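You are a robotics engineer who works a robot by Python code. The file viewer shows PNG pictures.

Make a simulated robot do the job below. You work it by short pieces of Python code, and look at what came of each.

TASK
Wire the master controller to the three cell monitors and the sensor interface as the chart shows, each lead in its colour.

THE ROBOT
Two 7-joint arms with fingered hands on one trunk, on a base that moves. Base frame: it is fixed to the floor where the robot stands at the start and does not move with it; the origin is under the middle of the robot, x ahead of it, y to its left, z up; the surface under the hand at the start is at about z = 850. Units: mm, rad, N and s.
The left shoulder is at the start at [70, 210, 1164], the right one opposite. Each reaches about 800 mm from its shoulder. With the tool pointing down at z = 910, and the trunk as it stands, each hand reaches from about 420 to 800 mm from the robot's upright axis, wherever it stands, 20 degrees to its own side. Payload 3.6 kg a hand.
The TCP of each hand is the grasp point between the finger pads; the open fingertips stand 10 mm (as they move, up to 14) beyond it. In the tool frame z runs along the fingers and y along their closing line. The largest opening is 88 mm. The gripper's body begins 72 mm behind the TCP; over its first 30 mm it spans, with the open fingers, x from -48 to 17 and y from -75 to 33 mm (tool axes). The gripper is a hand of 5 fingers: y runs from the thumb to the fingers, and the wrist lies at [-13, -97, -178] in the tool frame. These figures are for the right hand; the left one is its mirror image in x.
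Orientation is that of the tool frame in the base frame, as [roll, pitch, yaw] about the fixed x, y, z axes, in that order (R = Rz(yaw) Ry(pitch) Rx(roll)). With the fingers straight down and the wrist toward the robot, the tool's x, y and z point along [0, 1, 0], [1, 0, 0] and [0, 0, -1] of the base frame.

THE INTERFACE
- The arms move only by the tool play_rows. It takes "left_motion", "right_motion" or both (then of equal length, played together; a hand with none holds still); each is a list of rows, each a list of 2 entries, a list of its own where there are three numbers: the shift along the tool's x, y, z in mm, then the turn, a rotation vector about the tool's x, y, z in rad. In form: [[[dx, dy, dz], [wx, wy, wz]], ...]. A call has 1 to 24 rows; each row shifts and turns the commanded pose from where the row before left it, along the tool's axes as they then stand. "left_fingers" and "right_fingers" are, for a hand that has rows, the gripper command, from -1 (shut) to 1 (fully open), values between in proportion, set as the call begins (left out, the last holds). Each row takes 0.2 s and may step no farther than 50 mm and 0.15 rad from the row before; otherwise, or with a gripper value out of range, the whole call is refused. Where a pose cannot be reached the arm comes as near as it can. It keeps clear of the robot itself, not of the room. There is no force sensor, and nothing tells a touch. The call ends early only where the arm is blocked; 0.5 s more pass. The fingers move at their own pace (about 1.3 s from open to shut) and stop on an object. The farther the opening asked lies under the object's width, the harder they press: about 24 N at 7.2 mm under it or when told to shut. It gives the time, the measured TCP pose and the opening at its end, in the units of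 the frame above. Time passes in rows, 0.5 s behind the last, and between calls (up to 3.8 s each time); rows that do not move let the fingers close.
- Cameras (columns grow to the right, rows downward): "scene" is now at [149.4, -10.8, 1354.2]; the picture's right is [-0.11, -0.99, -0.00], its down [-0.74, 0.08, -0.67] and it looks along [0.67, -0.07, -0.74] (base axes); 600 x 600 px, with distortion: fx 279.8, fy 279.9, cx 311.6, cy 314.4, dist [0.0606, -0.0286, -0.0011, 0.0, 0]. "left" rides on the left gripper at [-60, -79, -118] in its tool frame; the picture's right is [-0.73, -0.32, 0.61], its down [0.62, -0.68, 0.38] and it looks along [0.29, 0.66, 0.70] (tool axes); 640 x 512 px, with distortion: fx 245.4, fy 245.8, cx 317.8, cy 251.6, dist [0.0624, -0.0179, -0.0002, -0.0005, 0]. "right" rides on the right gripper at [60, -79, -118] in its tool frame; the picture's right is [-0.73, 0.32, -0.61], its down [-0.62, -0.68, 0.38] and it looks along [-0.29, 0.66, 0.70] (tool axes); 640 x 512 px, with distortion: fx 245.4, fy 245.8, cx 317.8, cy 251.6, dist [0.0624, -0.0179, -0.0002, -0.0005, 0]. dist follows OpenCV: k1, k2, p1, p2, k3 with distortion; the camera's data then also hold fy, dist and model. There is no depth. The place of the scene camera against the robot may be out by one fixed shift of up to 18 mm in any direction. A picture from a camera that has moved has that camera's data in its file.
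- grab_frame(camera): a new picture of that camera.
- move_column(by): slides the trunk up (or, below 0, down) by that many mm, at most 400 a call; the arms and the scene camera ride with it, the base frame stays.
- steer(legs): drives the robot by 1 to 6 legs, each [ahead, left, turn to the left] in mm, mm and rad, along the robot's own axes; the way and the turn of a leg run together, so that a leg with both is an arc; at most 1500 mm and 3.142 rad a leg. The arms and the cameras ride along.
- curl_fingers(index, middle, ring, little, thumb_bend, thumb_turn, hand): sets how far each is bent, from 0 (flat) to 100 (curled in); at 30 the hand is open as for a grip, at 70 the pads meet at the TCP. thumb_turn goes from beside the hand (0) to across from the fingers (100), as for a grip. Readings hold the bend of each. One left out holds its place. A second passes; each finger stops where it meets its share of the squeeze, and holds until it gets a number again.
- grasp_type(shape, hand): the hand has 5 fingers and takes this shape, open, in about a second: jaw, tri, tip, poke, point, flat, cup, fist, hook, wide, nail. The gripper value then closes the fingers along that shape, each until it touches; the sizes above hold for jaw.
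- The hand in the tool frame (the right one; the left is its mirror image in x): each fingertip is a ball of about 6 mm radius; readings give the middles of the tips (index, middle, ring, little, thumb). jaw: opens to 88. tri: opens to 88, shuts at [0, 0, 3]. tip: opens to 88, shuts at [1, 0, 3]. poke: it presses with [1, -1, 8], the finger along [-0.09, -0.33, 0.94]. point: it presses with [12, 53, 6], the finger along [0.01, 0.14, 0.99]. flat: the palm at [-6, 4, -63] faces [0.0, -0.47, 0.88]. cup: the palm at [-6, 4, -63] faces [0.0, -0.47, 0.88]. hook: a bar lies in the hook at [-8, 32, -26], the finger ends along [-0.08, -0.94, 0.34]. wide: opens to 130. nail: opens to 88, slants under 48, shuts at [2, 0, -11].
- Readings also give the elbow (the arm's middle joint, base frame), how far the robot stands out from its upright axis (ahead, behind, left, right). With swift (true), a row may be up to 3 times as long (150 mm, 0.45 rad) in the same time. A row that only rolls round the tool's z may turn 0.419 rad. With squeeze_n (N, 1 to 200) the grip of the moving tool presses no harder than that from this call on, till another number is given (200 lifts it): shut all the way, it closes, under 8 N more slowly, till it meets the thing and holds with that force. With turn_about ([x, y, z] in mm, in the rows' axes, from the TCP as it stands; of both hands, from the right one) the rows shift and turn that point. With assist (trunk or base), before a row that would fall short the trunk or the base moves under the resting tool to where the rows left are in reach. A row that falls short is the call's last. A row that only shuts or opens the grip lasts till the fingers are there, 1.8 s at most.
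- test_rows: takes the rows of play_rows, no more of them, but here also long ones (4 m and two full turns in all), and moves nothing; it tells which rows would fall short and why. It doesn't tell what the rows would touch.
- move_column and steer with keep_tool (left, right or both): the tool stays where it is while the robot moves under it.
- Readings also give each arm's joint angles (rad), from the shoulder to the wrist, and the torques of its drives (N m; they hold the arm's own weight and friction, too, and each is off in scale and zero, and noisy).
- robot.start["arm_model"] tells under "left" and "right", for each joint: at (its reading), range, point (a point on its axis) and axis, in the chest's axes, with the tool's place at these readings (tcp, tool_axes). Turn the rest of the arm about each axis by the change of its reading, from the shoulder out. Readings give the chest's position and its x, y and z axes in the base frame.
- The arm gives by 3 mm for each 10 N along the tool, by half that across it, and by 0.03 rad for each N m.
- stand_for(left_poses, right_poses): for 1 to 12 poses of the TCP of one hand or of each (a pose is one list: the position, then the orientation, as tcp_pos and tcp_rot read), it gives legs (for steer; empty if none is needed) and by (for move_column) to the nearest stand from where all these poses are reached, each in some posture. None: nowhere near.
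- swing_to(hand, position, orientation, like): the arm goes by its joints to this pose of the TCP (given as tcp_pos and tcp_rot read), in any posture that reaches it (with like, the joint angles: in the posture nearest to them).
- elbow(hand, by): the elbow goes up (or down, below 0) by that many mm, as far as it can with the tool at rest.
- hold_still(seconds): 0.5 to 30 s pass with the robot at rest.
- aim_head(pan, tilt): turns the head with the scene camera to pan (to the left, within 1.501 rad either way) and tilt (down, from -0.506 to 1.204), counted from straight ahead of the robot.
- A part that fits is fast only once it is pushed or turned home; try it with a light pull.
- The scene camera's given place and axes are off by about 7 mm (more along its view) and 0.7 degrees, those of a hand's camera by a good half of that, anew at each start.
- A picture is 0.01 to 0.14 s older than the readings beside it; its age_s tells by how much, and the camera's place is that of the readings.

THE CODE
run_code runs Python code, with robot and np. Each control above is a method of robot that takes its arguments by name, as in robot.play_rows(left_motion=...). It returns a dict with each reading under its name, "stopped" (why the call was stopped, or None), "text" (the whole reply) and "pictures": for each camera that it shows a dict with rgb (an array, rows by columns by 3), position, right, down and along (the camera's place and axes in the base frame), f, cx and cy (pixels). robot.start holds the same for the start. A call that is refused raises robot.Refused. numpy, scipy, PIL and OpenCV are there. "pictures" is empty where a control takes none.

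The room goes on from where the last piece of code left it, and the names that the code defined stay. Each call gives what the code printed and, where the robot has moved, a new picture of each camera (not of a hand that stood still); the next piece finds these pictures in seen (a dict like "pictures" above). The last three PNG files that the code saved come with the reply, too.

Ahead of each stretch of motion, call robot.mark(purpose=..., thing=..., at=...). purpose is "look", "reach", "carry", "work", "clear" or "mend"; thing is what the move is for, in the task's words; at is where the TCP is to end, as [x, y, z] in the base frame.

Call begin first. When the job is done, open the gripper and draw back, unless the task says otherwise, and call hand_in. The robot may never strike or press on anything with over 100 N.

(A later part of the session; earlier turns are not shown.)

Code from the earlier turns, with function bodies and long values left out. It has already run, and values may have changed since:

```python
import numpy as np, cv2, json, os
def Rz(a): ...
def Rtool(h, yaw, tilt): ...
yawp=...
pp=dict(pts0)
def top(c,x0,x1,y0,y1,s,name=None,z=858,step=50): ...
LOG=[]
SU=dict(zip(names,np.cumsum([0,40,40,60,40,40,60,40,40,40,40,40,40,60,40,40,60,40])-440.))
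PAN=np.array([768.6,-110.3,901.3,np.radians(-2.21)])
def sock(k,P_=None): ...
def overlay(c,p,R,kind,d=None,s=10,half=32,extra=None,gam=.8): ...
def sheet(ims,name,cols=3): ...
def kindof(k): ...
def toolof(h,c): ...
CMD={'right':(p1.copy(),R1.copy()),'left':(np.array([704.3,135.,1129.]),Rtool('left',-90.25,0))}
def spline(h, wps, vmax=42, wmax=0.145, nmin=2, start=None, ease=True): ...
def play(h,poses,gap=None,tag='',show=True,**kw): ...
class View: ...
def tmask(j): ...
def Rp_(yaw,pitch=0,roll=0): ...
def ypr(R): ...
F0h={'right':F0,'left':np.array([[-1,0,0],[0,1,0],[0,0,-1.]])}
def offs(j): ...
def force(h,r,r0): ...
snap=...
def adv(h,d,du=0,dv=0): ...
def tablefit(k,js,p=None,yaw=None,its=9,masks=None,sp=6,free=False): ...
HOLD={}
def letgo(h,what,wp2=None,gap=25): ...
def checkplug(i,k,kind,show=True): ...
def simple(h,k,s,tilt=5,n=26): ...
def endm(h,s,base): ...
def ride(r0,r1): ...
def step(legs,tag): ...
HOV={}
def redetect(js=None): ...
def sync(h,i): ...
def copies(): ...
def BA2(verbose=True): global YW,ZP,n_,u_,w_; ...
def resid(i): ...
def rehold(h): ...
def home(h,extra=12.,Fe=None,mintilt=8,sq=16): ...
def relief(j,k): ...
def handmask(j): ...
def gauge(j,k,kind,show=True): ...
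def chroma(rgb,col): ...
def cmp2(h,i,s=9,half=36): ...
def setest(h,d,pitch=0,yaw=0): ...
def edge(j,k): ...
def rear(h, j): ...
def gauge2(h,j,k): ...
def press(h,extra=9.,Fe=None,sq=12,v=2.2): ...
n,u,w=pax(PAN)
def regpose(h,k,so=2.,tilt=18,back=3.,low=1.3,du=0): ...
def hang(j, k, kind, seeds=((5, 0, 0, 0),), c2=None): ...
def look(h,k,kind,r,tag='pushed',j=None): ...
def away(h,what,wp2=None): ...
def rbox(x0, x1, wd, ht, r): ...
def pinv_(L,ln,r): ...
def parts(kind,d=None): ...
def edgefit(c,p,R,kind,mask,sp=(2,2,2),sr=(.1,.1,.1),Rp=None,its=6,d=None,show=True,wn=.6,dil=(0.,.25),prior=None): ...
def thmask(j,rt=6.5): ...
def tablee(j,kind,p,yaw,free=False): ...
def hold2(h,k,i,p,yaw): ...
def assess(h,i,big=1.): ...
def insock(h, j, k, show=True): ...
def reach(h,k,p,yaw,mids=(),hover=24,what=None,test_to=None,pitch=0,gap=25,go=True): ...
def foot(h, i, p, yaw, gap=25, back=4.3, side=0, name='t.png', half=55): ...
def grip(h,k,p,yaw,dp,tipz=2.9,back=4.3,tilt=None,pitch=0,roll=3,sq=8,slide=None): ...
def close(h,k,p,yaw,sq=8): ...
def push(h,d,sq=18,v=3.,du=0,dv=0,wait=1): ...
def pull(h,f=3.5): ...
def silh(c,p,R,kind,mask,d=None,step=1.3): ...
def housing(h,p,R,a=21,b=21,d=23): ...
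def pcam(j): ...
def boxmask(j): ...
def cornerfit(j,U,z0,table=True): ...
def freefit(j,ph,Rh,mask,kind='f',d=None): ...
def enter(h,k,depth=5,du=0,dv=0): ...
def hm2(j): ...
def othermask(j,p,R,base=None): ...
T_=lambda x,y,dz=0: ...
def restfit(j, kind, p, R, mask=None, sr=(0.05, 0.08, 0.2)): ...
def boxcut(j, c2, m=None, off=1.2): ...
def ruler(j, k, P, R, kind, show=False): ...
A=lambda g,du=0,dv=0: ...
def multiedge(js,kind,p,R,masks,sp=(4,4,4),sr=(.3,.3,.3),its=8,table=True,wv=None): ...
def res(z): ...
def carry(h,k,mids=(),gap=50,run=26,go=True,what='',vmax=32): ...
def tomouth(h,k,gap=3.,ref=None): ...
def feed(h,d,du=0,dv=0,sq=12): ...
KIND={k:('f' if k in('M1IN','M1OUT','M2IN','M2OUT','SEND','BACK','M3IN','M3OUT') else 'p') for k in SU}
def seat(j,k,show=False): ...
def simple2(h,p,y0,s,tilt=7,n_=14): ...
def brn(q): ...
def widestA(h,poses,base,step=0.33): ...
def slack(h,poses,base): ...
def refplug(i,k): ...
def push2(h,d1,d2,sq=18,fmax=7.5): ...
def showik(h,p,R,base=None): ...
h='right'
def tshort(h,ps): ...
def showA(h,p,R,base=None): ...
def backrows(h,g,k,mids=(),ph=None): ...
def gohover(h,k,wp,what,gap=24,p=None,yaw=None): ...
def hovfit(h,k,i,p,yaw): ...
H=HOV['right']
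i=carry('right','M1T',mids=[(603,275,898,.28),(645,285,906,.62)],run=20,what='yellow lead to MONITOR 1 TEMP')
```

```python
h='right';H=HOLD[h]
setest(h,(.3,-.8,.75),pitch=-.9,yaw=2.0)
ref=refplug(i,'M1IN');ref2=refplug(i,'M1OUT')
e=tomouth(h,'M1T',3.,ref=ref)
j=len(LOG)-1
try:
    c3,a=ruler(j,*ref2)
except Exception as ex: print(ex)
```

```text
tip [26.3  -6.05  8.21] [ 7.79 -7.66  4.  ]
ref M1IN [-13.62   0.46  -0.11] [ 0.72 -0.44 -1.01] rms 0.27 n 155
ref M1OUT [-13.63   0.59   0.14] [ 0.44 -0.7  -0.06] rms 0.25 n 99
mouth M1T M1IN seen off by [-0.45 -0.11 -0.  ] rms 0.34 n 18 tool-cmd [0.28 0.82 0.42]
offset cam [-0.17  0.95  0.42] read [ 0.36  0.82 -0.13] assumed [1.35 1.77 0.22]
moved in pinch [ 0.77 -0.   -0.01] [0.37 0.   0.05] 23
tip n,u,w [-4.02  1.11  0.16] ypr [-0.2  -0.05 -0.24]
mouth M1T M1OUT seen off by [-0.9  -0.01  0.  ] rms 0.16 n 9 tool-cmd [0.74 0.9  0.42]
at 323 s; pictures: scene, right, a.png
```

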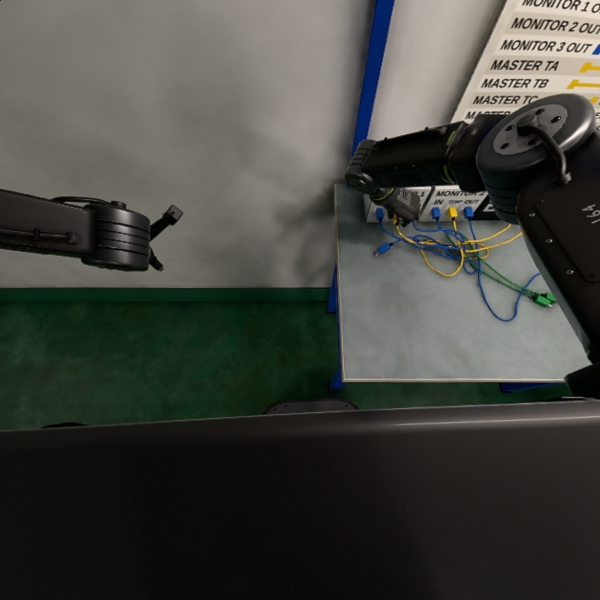

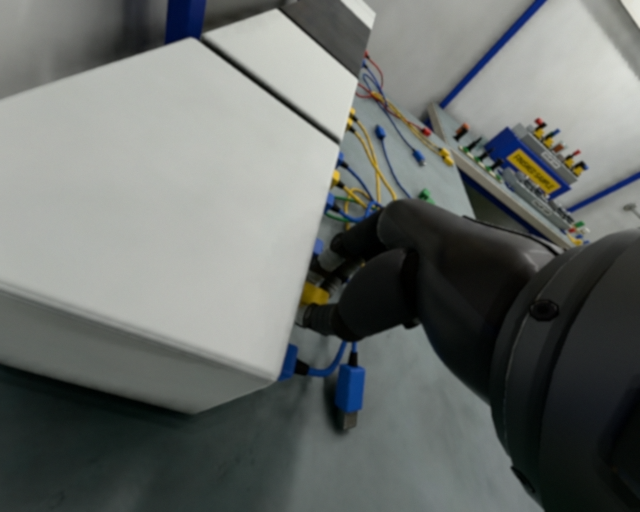

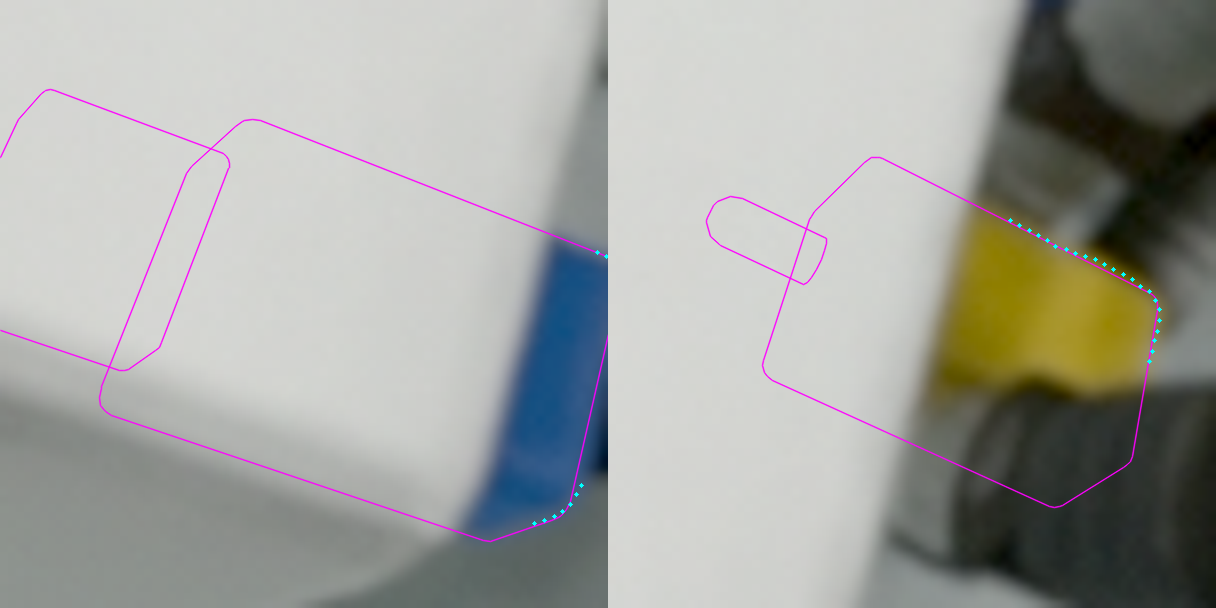

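```python
j=feed('right',6.8,-.75,.1)
```

```text
t 324.0 stop None | read-cmd [0.43 0.65 0.07] [-0.32  0.31  0.1 ] gap 7.3 
  q [1.398, 0.168, -2.283, 0.86, 1.4, -1.403, 2.656] tau [17.08, -0.28, 3.6, -2.6, -0.73, 0.05, 0.16] 
  tips [[7.7, 8.4, 4.9], [-6.9, 11.3, 3.0], [-0.9, -13.4, 3.1]] chest [164.5, 522.6, 1315.2]
F [2.33 0.39 0.97]
tcp-panel 25.4 edge -0.1 | stands out 6.3 (sd 0.4) moved in pinch [ 0.3 -0.1  0.1] turn [ 0.2 -0.2  0. ] | u,w 1.0 0.3 rms 0.16 n 11
at 324 s; pictures: scene, right, a.png
```

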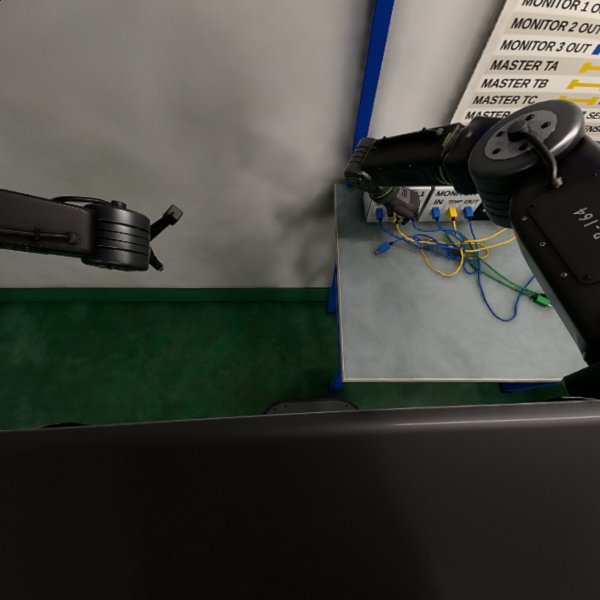

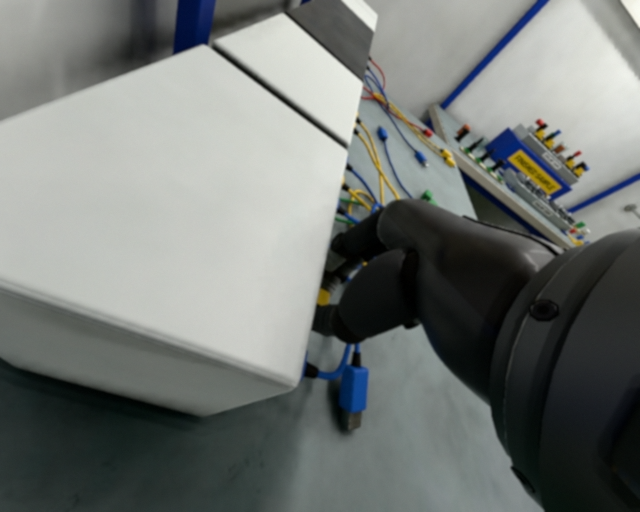

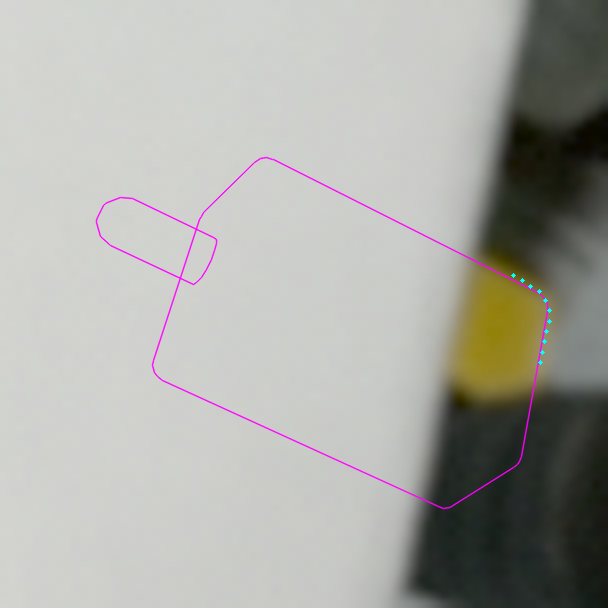

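```python
F,j=push('right',14.5)
```

```text
t 326.0 stop None | read-cmd [-4.55  0.55  0.47] [-0.11  0.5  -0.16] gap 4.4 
  q [1.36, 0.12, -2.264, 0.716, 1.41, -1.403, 2.569] tau [22.3, -1.35, 4.11, -4.34, -2.09, 2.02, 0.43] 
  tips [[11.0, 5.4, 3.7], [-9.4, 12.6, 3.7], [-9.6, -9.9, 1.2]] chest [161.3, 522.3, 1316.4]
F [14.25  1.95  0.77] tcp-panel 14.5, would stand out -4.2 without slip; tips flexed 4.4
at 326 s; pictures: scene, right
```

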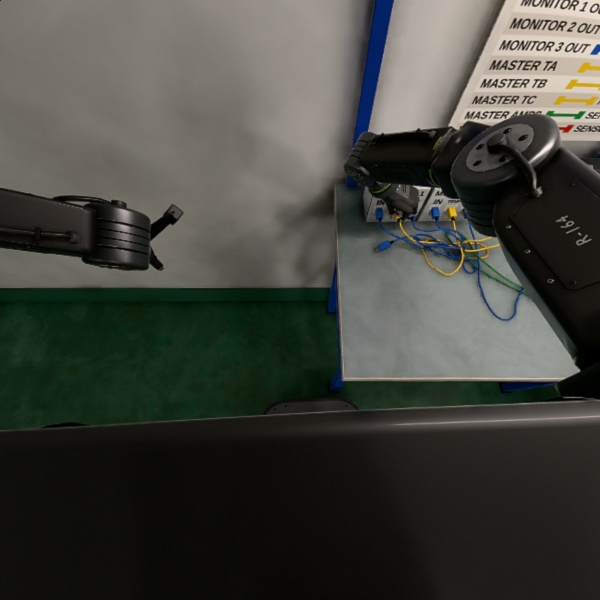

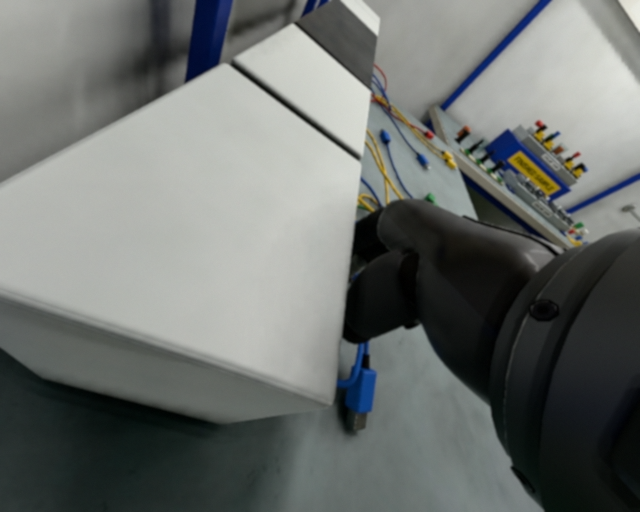

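```python
s=snap('scene','pushed M1T');c=pcam(s)
R0=Rz(PAN[3]);sheet([overlay(c,sock('M1T')-n*14,R0,'p',s=20,half=16,gam=.6),overlay(c,sock('M1IN')-n*14,R0,'f',s=20,half=16,gam=.6),overlay(c,sock('M2T')-n*14,R0,'p',s=20,half=16,gam=.6)],'a.png')
for e_ in LOG:
    if e_['cam']!='scene' and e_['tag'].split()[0] in('pushed',): print(e_['tag'],e_['cam'],np.array(e_['r'][e_['cam']+'_fingertips'])[[0,1,4]].tolist())
```

```text
pushed TB left [[-9.2, 11.2, 3.1], [8.4, 12.9, 3.7], [2.9, -11.2, 2.5]]
pushed TB left [[-6.6, 12.0, 3.0], [8.4, 12.9, 3.7], [2.2, -11.1, 2.3]]
pushed TB left [[-7.0, 10.6, 3.2], [8.1, 11.7, 3.8], [0.9, -12.1, 1.9]]
pushed M2T left [[-4.6, 8.8, 2.4], [9.5, 9.7, 2.7], [1.9, -12.9, 2.2]]
pushed M2T left [[-4.6, 8.8, 2.4], [9.5, 9.7, 2.7], [4.1, -12.3, 1.5]]
pushed M2IN left [[-5.3, 9.2, 2.8], [7.9, 9.0, 2.7], [2.0, -13.6, 1.8]]
pushed M1OUT left [[-5.2, 8.8, 2.9], [9.4, 9.3, 2.9], [3.1, -13.9, 2.3]]
pushed TA left [[-6.0, 9.1, 3.2], [8.7, 10.6, 2.1], [2.9, -12.1, 2.5]]
pushed M1IN right [[5.2, 8.9, 3.5], [-7.9, 10.8, 2.0], [-3.3, -13.1, 1.7]]
pushed M1T right [[11.0, 5.4, 3.7], [-9.4, 12.6, 3.7], [-9.6, -9.9, 1.2]]
at 326 s; pictures: a.png
```

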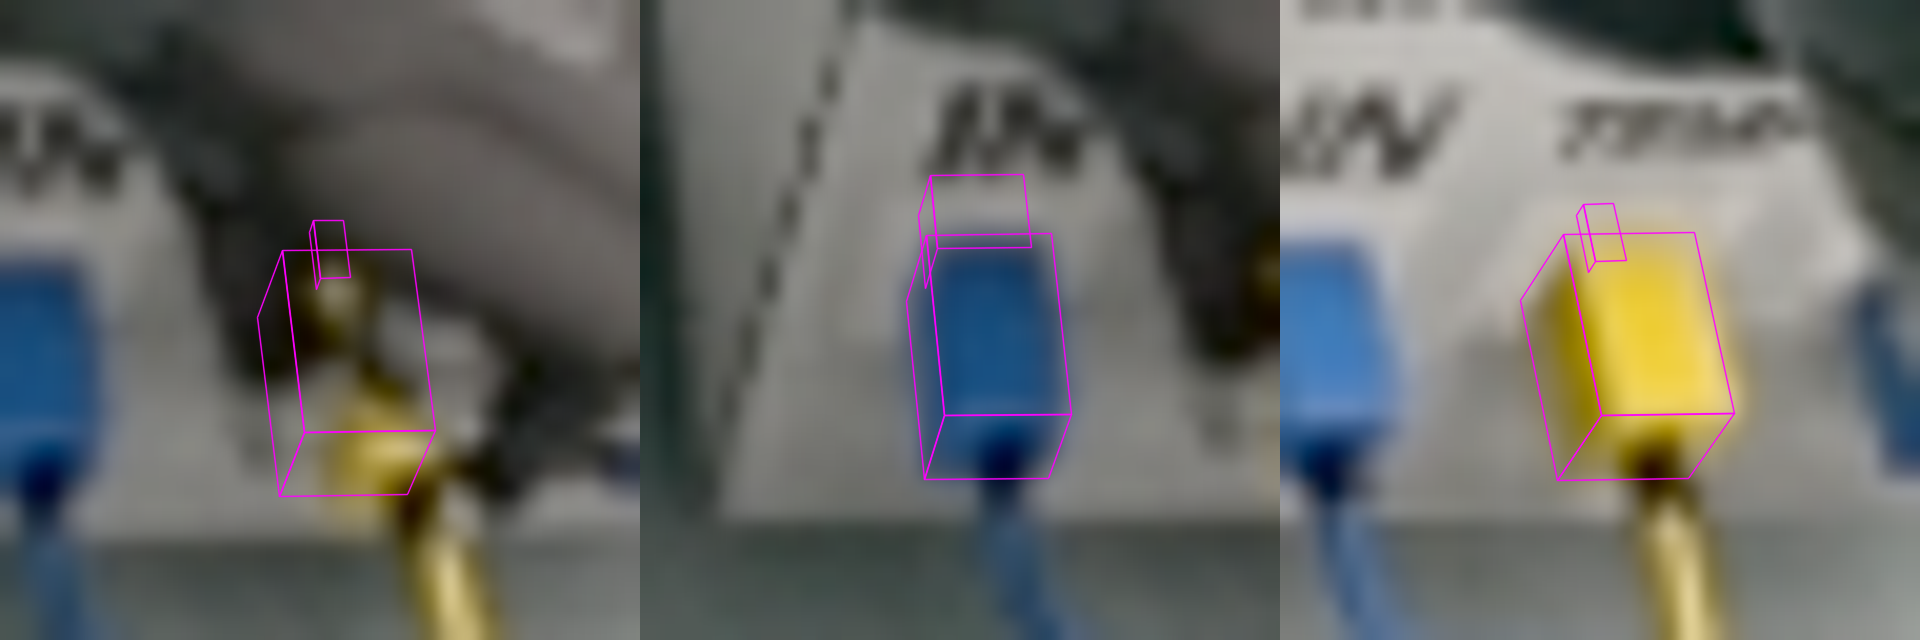

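```python
h='right';H=HOLD[h]
r=play(h,spline(h,[adv(h,-7)],vmax=4.5,nmin=3),tag='relax M1T');print('F',force(h,r,H['r0']))
j=snap(h,'relax M1T',lm=False,free=False);insock(h,j,'M1T',False)
s=snap('scene','relax M1T');c=pcam(s)
sheet([overlay(c,sock('M1T')-n*14,R0,'p',s=20,half=16,gam=.6),overlay(edge(j,'M1T')[0],sock('M1T')-n*14,R0,'p',s=7,half=45,gam=.6)],'a.png')
```

```text
t 327.0 stop None | read-cmd [ 1.74  1.76 -0.13] [-0.15 -0.01  0.25] gap 5.3 
  q [1.375, 0.141, -2.267, 0.778, 1.398, -1.4, 2.608] tau [17.17, 1.85, 2.34, -2.91, -0.71, -0.5, 0.2] 
  tips [[2.8, 8.4, 4.2], [-7.6, 9.4, 3.0], [-5.9, -11.9, 1.8]] chest [165.7, 523.8, 1315.5]
F [ 0.69 -2.33  1.1 ]
hidden; tcp-panel 16.0, would stand out -2.7 without slip
at 327 s; pictures: scene, a.png
```

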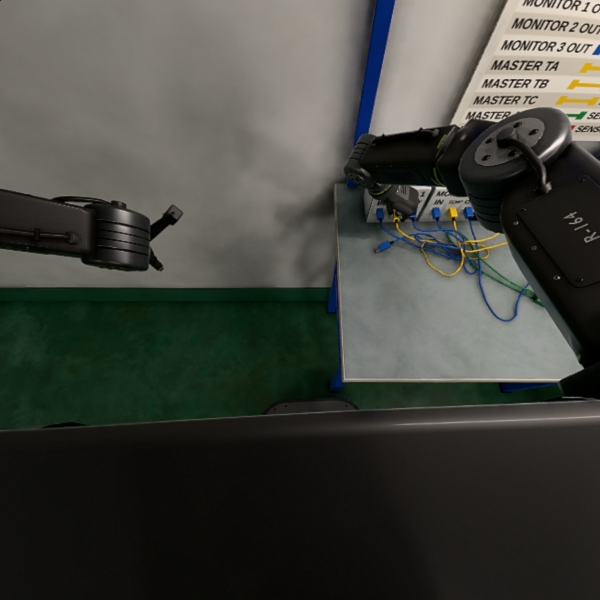

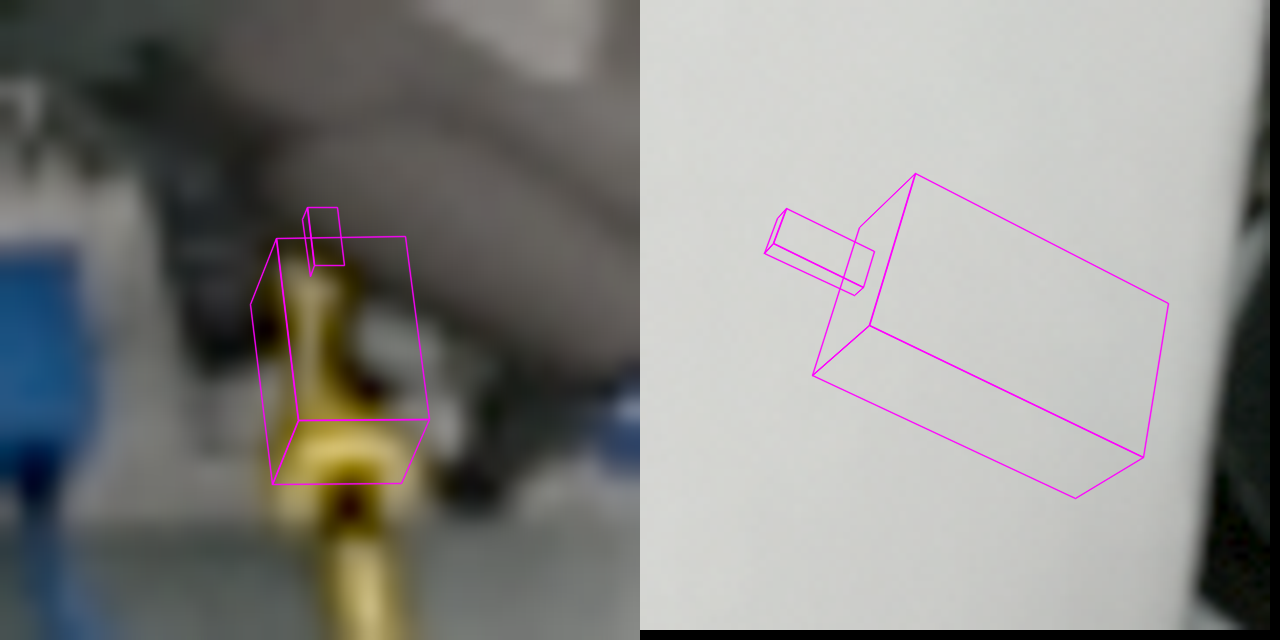

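```python
for a,e_ in enumerate(LOG):
    if e_['cam']!='scene' and ('TB' in e_['tag'] or 'SLOOP' in e_['tag']):
        h_=e_['cam'];k=e_['tag'].split()[-1]
        if k in SU and 'cmd' in e_: print(a,e_['tag'],np.round((e_['cmd'][h_][0]-sock(k))@np.array([n,u,w]).T,1),np.round(ypr(Rz(PAN[3]).T@e_['cmd'][h_][1]@F0h[h_]),1),np.array(e_['r'][h_+'_fingertips'])[[0,1,4]].tolist())
```

```text
36 so SLOOP [-84.9  -0.2   2.4] [ 0.4  4.8 -0.3] [[7.2, 11.6, 2.3], [-6.2, 12.6, 3.3], [0.4, -10.9, 2.6]]
40 clear SLOOP [-91.1  -0.1  42.8] [23.  5.  0.] [[7.5, 17.1, 3.3], [-7.5, 18.1, 3.6], [-0.3, -20.4, 1.8]]
52 clear SLOOP [-103.6   -0.1   57.5] [32.4  5.   0. ] [[7.2, 19.1, 4.4], [-6.6, 18.2, 2.9], [0.8, -19.3, 1.9]]
69 so TB [-87.5  -1.4   4. ] [0.4 8.3 0.1] [[-8.2, 9.0, 3.9], [6.6, 10.4, 3.1], [-0.3, -12.7, 1.7]]
70 entered TB [-21.8  -4.6   4.5] [ 0.9  8.1 -0.1] [[-8.2, 9.0, 3.9], [6.9, 12.0, 2.8], [0.4, -13.2, 1.7]]
71 pressed TB [-8.8 -5.2  4.5] [ 0.9  8.1 -0.1] [[-6.8, 7.7, 3.1], [6.9, 9.3, 2.2], [-0.1, -11.2, 2.3]]
73 pulled TB [-15.7  -5.2   4.5] [ 0.9  8.1 -0.1] [[-6.1, 9.2, 3.2], [6.9, 9.3, 2.2], [-1.2, -10.6, 2.8]]
75 pulled TB [-18.3  -5.2   4.5] [ 0.9  8.1 -0.1] [[-7.6, 8.0, 2.4], [6.9, 9.3, 2.2], [-2.2, -11.0, 2.6]]
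77 regrip TB [-20.4  -3.5   1. ] [ 0.1 18.5 -0.2] [[-7.8, 18.0, 2.9], [7.4, 17.4, 2.7], [0.6, -19.4, 2.8]]
79 regripped TB [-22.4  -3.5   1. ] [ 0.1 18.5 -0.2] [[-7.1, 12.9, 2.7], [6.7, 13.8, 3.0], [0.0, -11.2, 3.0]]
80 pushed TB [-13.4  -3.1   1. ] [ 0.1 18.5 -0.2] [[-9.2, 11.2, 3.1], [8.4, 12.9, 3.7], [2.9, -11.2, 2.5]]
81 pushed TB [-13.4  -3.1   3. ] [ 0.1 18.5 -0.2] [[-6.6, 12.0, 3.0], [8.4, 12.9, 3.7], [2.2, -11.1, 2.3]]
82 pushed TB [-6.9 -3.1  3. ] [ 0.1 18.5 -0.2] [[-7.0, 10.6, 3.2], [8.1, 11.7, 3.8], [0.9, -12.1, 1.9]]
83 pulled TB [-19.   -3.1   3. ] [ 0.1 18.5 -0.2] [[-5.9, 12.2, 2.1], [8.1, 11.7, 3.8], [0.9, -12.1, 1.9]]
84 open TB [-23.5  -3.1   2. ] [ 0.1 18.5 -0.2] [[-7.6, 18.6, 2.7], [8.3, 18.1, 3.7], [0.7, -19.3, 1.9]]
85 clear TB [-91.5  -3.1  42. ] [-21.9   8.    0. ] [[-7.6, 18.6, 2.7], [8.3, 18.1, 3.7], [-0.5, -19.6, 1.7]]
at 327 s; pictures: none, as the robot has not moved
```

```python
h='right';H=HOLD[h];H['dp']=np.array([.8,.9,.2])
g=regpose(h,'M1T',so=5,back=4.2,low=1.3);print((g[0]-sock('M1T'))@np.array([n,u,w]).T)
ps=[CMD[h]]+spline(h,[g],vmax=5,wmax=.07,nmin=3);t=tshort(h,ps+[(g[0]+n*15,g[1])]);print(t)
if t=='OK':
    robot.mark(purpose='mend',thing='yellow plug half in MONITOR 1 TEMP',at=[round(float(v)) for v in g[0]])
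    r=play(h,ps,gap=22,tag='regrip M1T');j=snap(h,'regrip M1T',free=False);H['r1']=r
    c3,a=ruler(j,*ref);print(edge(j,'M1T')[1],(toolof(h,c3)[0]-sock('M1T'))@np.array([n,u,w]).T)
    s=snap('scene','regrip M1T')
    sheet([overlay(pcam(s),sock('M1T')-n*14,R0,'p',s=20,half=16,gam=.6),overlay(c3,sock('M1T')-n*14,R0,'p',s=7,half=45,gam=.6)],'a.png')
```

```text
[-24.64   1.73   0.59]
OK
t 329.8 stop None | read-cmd [0.11 1.92 0.76] [-0.35  0.06  0.  ] gap 22.6 
  q [1.459, 0.276, -2.325, 1.164, 1.166, -1.267, 2.902] tau [15.89, 2.54, 3.0, -2.16, -0.65, -0.47, 0.08] 
  tips [[7.8, 17.2, 2.5], [-7.1, 17.5, 4.2], [-0.2, -18.3, 1.4]] chest [165.3, 523.9, 1315.6]
regrip M1T M1IN seen off by [-0.33 -0.06  0.  ] rms 0.21 n 94 tool-cmd [0.24 1.49 1.43]
2.1999999999999673 [-24.46   0.23   2.02]
at 330 s; pictures: scene, right, a.png
```

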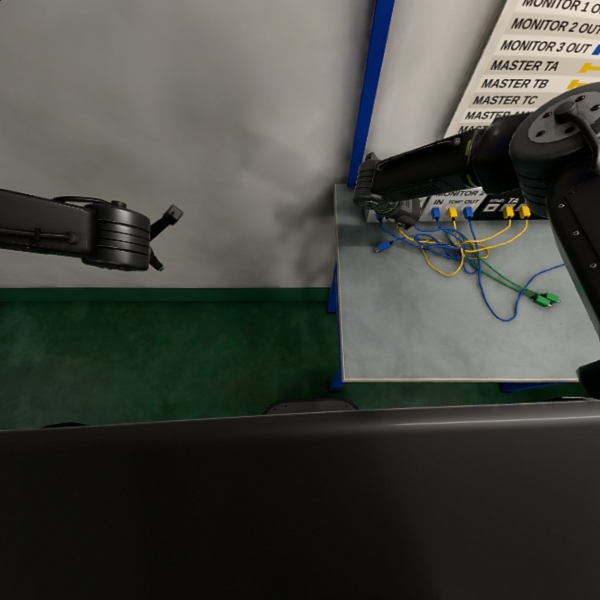

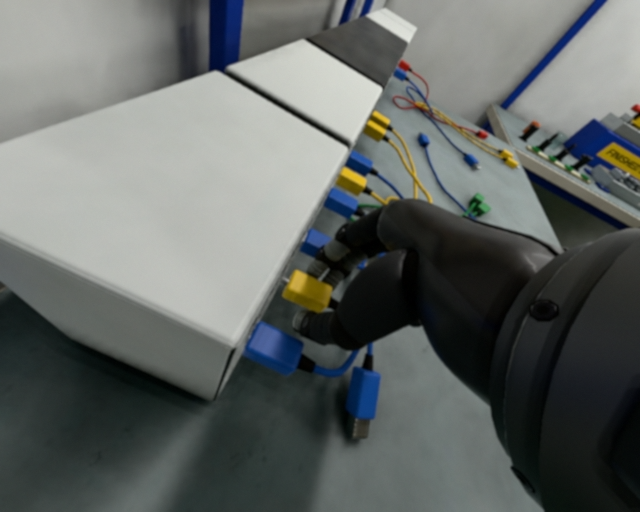

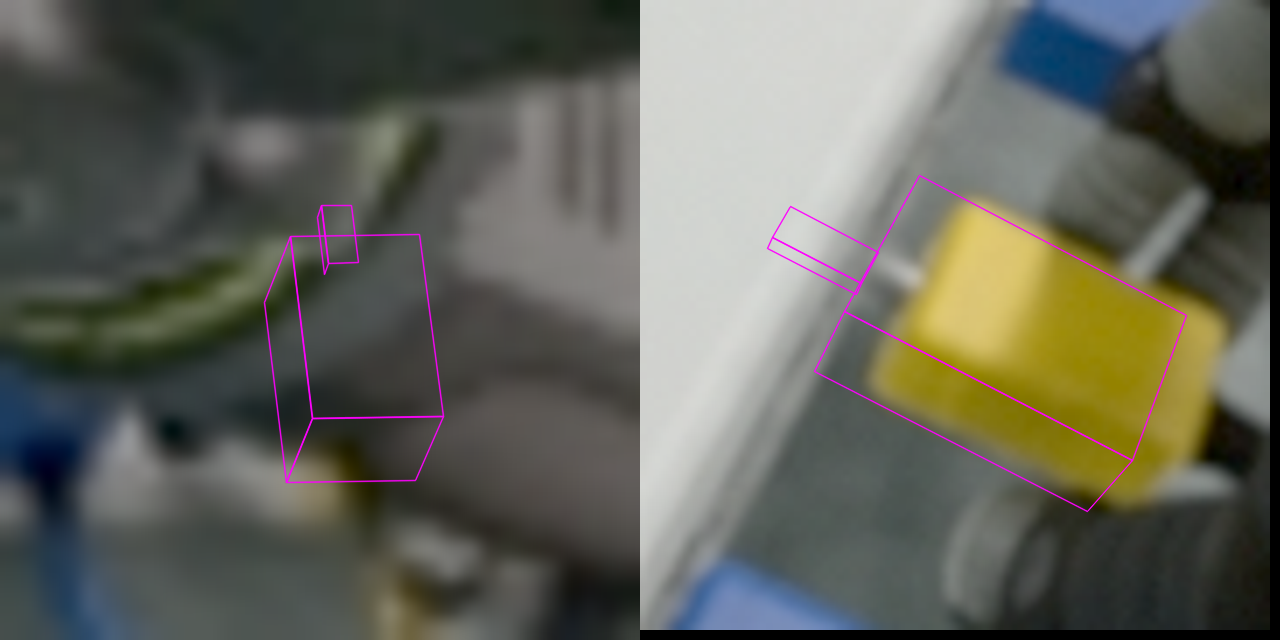

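```python
k='M1T'
m=thmask(j,8)
for pi in (0,-6):
    R1=R0@Rp_(0,pi);P,R,I=edgefit(c3,sock(k)-R1[:,0]*18.6,R1,'p',m,sp=(3,1.5,.4),sr=(.15,.03,.12),dil=(.3,.12),its=9,wn=.2)
    t=((sock(k)-P)@n)/(R[:,0]@n);x=P+R[:,0]*t-sock(k)
    print('out %.1f'%(t-14),'mouth u,w %.1f %.1f'%(x@u,x@w),'ypr',ypr(R0.T@R),'centre',(P-sock(k))@np.array([n,u,w]).T,'rms %.2f dil %.2f'%(I['rms'],I['dil']))
pt,Rt=toolof(h,c3);T=np.array(r[h+'_fingertips'])[[0,1,4]];print((pt+T@Rt.T-sock(k))@np.array([n,u,w]).T)
sheet([I['im']],'a.png')
```

```text
out 4.7 mouth u,w 0.6 -0.2 ypr [ 1.99 -0.51  6.57] centre [-18.69   1.24   0.  ] rms 0.25 dil 0.30
out 4.9 mouth u,w 0.4 0.1 ypr [-1.16 -5.35  5.69] centre [-18.81   0.03   1.84] rms 0.32 dil 0.25
[[-16.34  17.46   2.19]
 [-29.96  17.75  -4.07]
 [-24.14 -18.06   0.52]]
at 330 s; pictures: a.png
```

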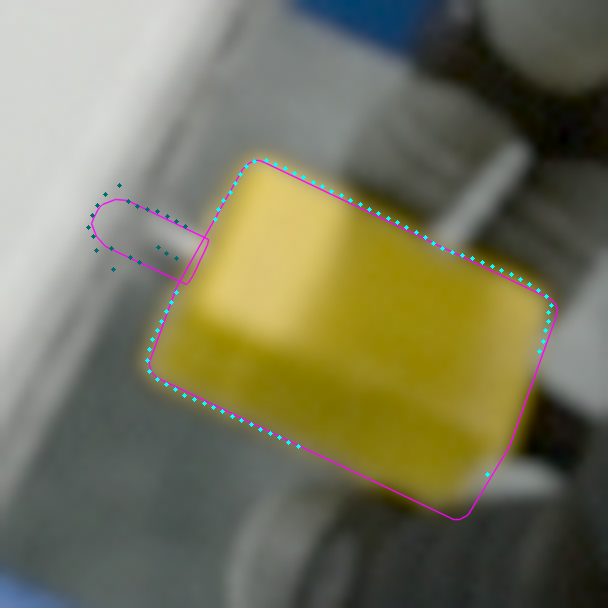

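```python
P0_,R0_=P,R
r=play(h,[CMD[h]],gap=0,squeeze_n=20,tag='regripped M1T');print('F',force(h,r,H['r1']))
j=snap(h,'regripped M1T',free=False);c3,a=ruler(j,*ref)
def hangfit(j,c3,k,so,seeds=((0,0),(3,4),(-2,-3))):
    m=boxcut(j,c3,thmask(j,8),1.);ims=[]
    for ya,pi in seeds:
        R1=R0@Rp_(ya,pi);P,R,I=edgefit(c3,sock(k)+u*.4-R1[:,0]*(14+so),R1,KIND[k],m,sp=(3,1.5,.4),sr=(.15,.03,.12),dil=(.3,.12),its=9,wn=.2)
        t=((sock(k)-P)@n)/(R[:,0]@n);x=P+R[:,0]*t-sock(k)
        print('out %.1f'%(t-14),'mouth u,w %.1f %.1f'%(x@u,x@w),'ypr',ypr(R0.T@R),'centre',(P-sock(k))@np.array([n,u,w]).T,'rms %.2f dil %.2f n %d'%(I['rms'],I['dil'],I['n']));ims.append(I['im'])
    h=LOG[j]['cam'];pt,Rt=toolof(h,c3);T=np.array(LOG[j]['r'][h+'_fingertips'])[[0,1,4]];print('tool',(pt-sock(k))@np.array([n,u,w]).T,'tips',np.round((pt+T@Rt.T-sock(k))@np.array([n,u,w]).T,1).tolist())
    sheet(ims,'a.png')
hangfit(j,c3,'M1T',4.7)
```

```text
t 331.5 stop None | read-cmd [ 1.81  0.52 -0.14] [0.1  0.22 0.09] gap 11.3 
  q [1.457, 0.279, -2.321, 1.161, 1.168, -1.26, 2.899] tau [15.85, 0.11, 4.09, -0.9, -0.38, -0.2, 0.09] 
  tips [[8.6, 10.4, 2.9], [-7.8, 11.1, 3.2], [0.0, -12.4, 2.5]] chest [165.8, 522.3, 1316.7]
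F [-2.06  3.53  2.09]
regripped M1T M1IN seen off by [ 0.06 -0.08  0.  ] rms 0.20 n 89 tool-cmd [1.47 0.38 0.35]
out 4.8 mouth u,w 0.5 -0.2 ypr [ 0.04 -0.36  4.92] centre [-18.76   0.51  -0.11] rms 0.26 dil 0.25 n 74
out 5.1 mouth u,w 0.4 -0.1 ypr [2.74 3.77 2.36] centre [-19.     1.28  -1.33] rms 0.27 dil 0.30 n 71
out 4.8 mouth u,w 0.4 -0.1 ypr [-1.53 -2.89  5.47] centre [-18.77  -0.11   0.85] rms 0.29 dil 0.24 n 73
tool [-23.19   1.29   0.94] tips [[-14.1, 11.7, 0.8], [-29.6, 12.4, -4.5], [-22.4, -11.1, -1.4]]
at 331 s; pictures: scene, right, a.png
```

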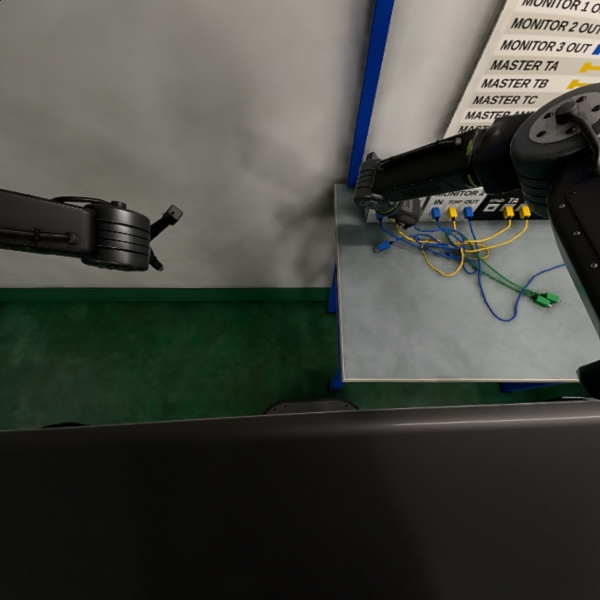

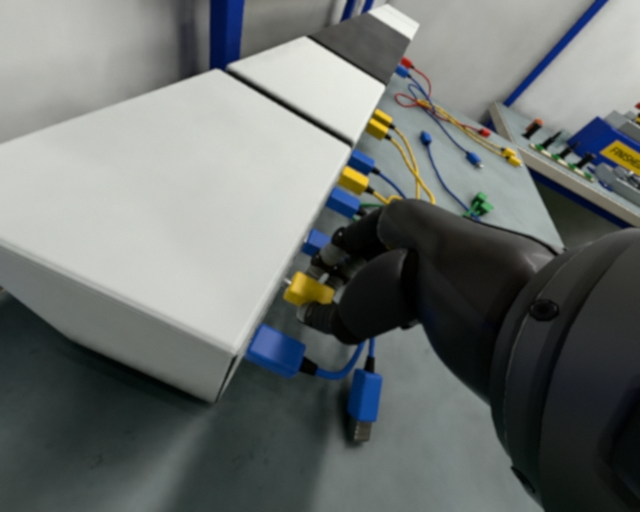

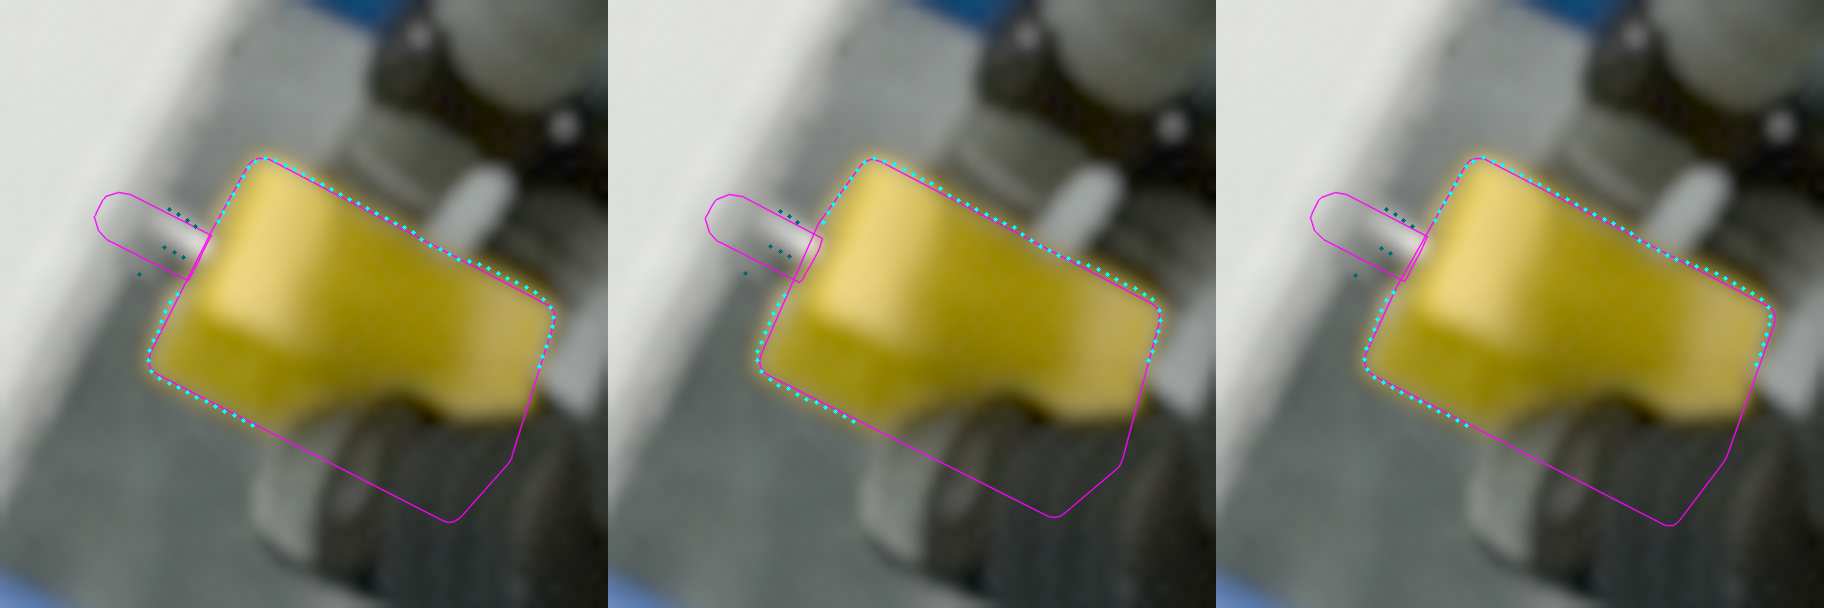

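```python
robot.mark(purpose='work',thing='plug into M1T',at=[round(float(v)) for v in sock('M1T')-n*15])
r=play(h,spline(h,[adv(h,13,0,.3)],vmax=2.6,nmin=3),gap=0,squeeze_n=20,tag='pushed M1T');F=force(h,r,H['r1']);print('F',F)
j=snap(h,'pushed M1T',free=False);c3,a=ruler(j,*ref)
hangfit(j,c3,'M1T',.5,seeds=((0,0),(3,2)))
```

```text
t 333.2 stop None | read-cmd [-5.18  0.66  1.46] [ 0.05  0.33 -0.1 ] gap 11.4 
  q [1.438, 0.26, -2.306, 1.087, 1.185, -1.253, 2.845] tau [20.5, -0.48, 5.46, -4.95, -2.28, 1.1, 0.36] 
  tips [[7.2, 10.0, 3.6], [-9.1, 11.7, 2.1], [-2.0, -11.9, 1.9]] chest [160.9, 522.8, 1315.7]
F [11.71  3.25  0.43]
pushed M1T M1IN seen off by [-0.49  0.5  -0.  ] rms 0.16 n 70 tool-cmd [-4.15  0.77  1.24]
out -0.3 mouth u,w 0.1 0.0 ypr [2.51 0.   1.42] centre [-13.67   0.66   0.03] rms 0.21 dil 0.32 n 31
out -0.0 mouth u,w 0.1 0.0 ypr [3.98 2.04 1.42] centre [-13.92   1.03  -0.49] rms 0.22 dil 0.32 n 31
tool [-15.82   1.14   2.13] tips [[-7.9, 11.2, 0.9], [-23.9, 12.8, -2.7], [-17.1, -10.8, -0.3]]
at 333 s; pictures: scene, right, a.png
```

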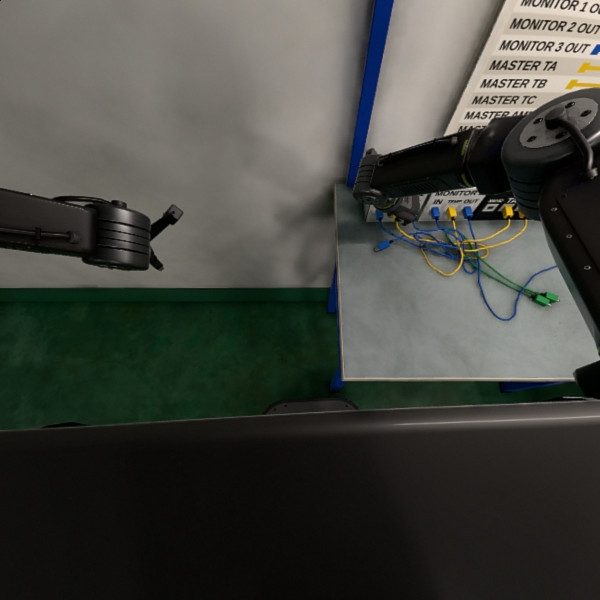

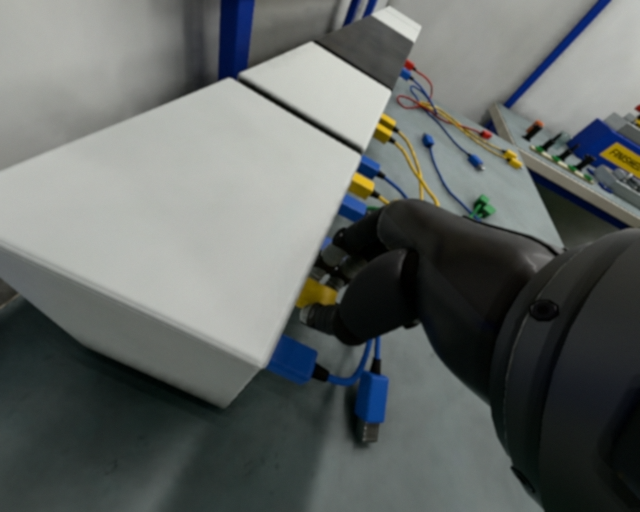

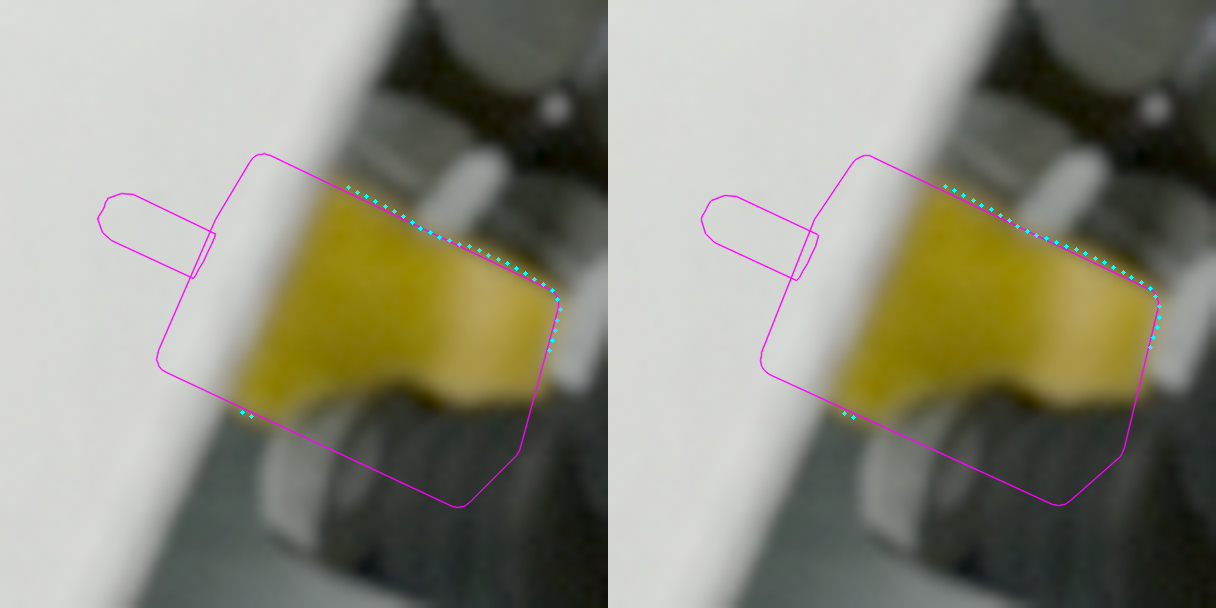

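```python
H['Fh']=F;H['r0']=H['r1']
F=pull(h,4.5)
if F[0]<-1.5:
    i=letgo(h,'yellow lead at MONITOR 1 TEMP',wp2=[(np.array([690.,285,942]),Rtool(h,30,7))],gap=22)
    ims=[]
    for k in ('M1IN','M1T','M1OUT','M2IN','M2T'):
        r_=seat(i,k,True)
        if r_: print(k,round(r_[0],2),r_[2],'%.2f'%r_[1]['rms'])
        if k=='M1T': sheet([r_[1]['im']],'a.png')
    s=snap('scene','after M1T');top(pcam(s),470,800,-120,380,3.4,'t.png');
```

```text
t 334.8 stop None | read-cmd [1.92 1.39 0.06] [ 0.03 -0.01  0.13] gap 11.2 
  q [1.45, 0.278, -2.309, 1.143, 1.162, -1.262, 2.883] tau [14.34, 1.43, 3.14, -0.51, 0.25, -0.87, 0.03] 
  tips [[8.2, 11.2, 3.1], [-9.1, 11.7, 2.1], [0.8, -11.8, 1.6]] chest [167.6, 523.4, 1314.9]
pull F [-6.33  1.72  2.2 ]
M1IN -0.41 [ 0.82 -0.76 -1.33] 0.21
M1T 0.34 [-0.78 -0.87  0.47] 0.28
M1OUT 0.23 [ 1.99 -0.96  0.04] 0.20
M2IN -0.62 [ 0.64 -0.59  0.39] 0.20
at 338 s; pictures: scene, right, a.png, t.png
```

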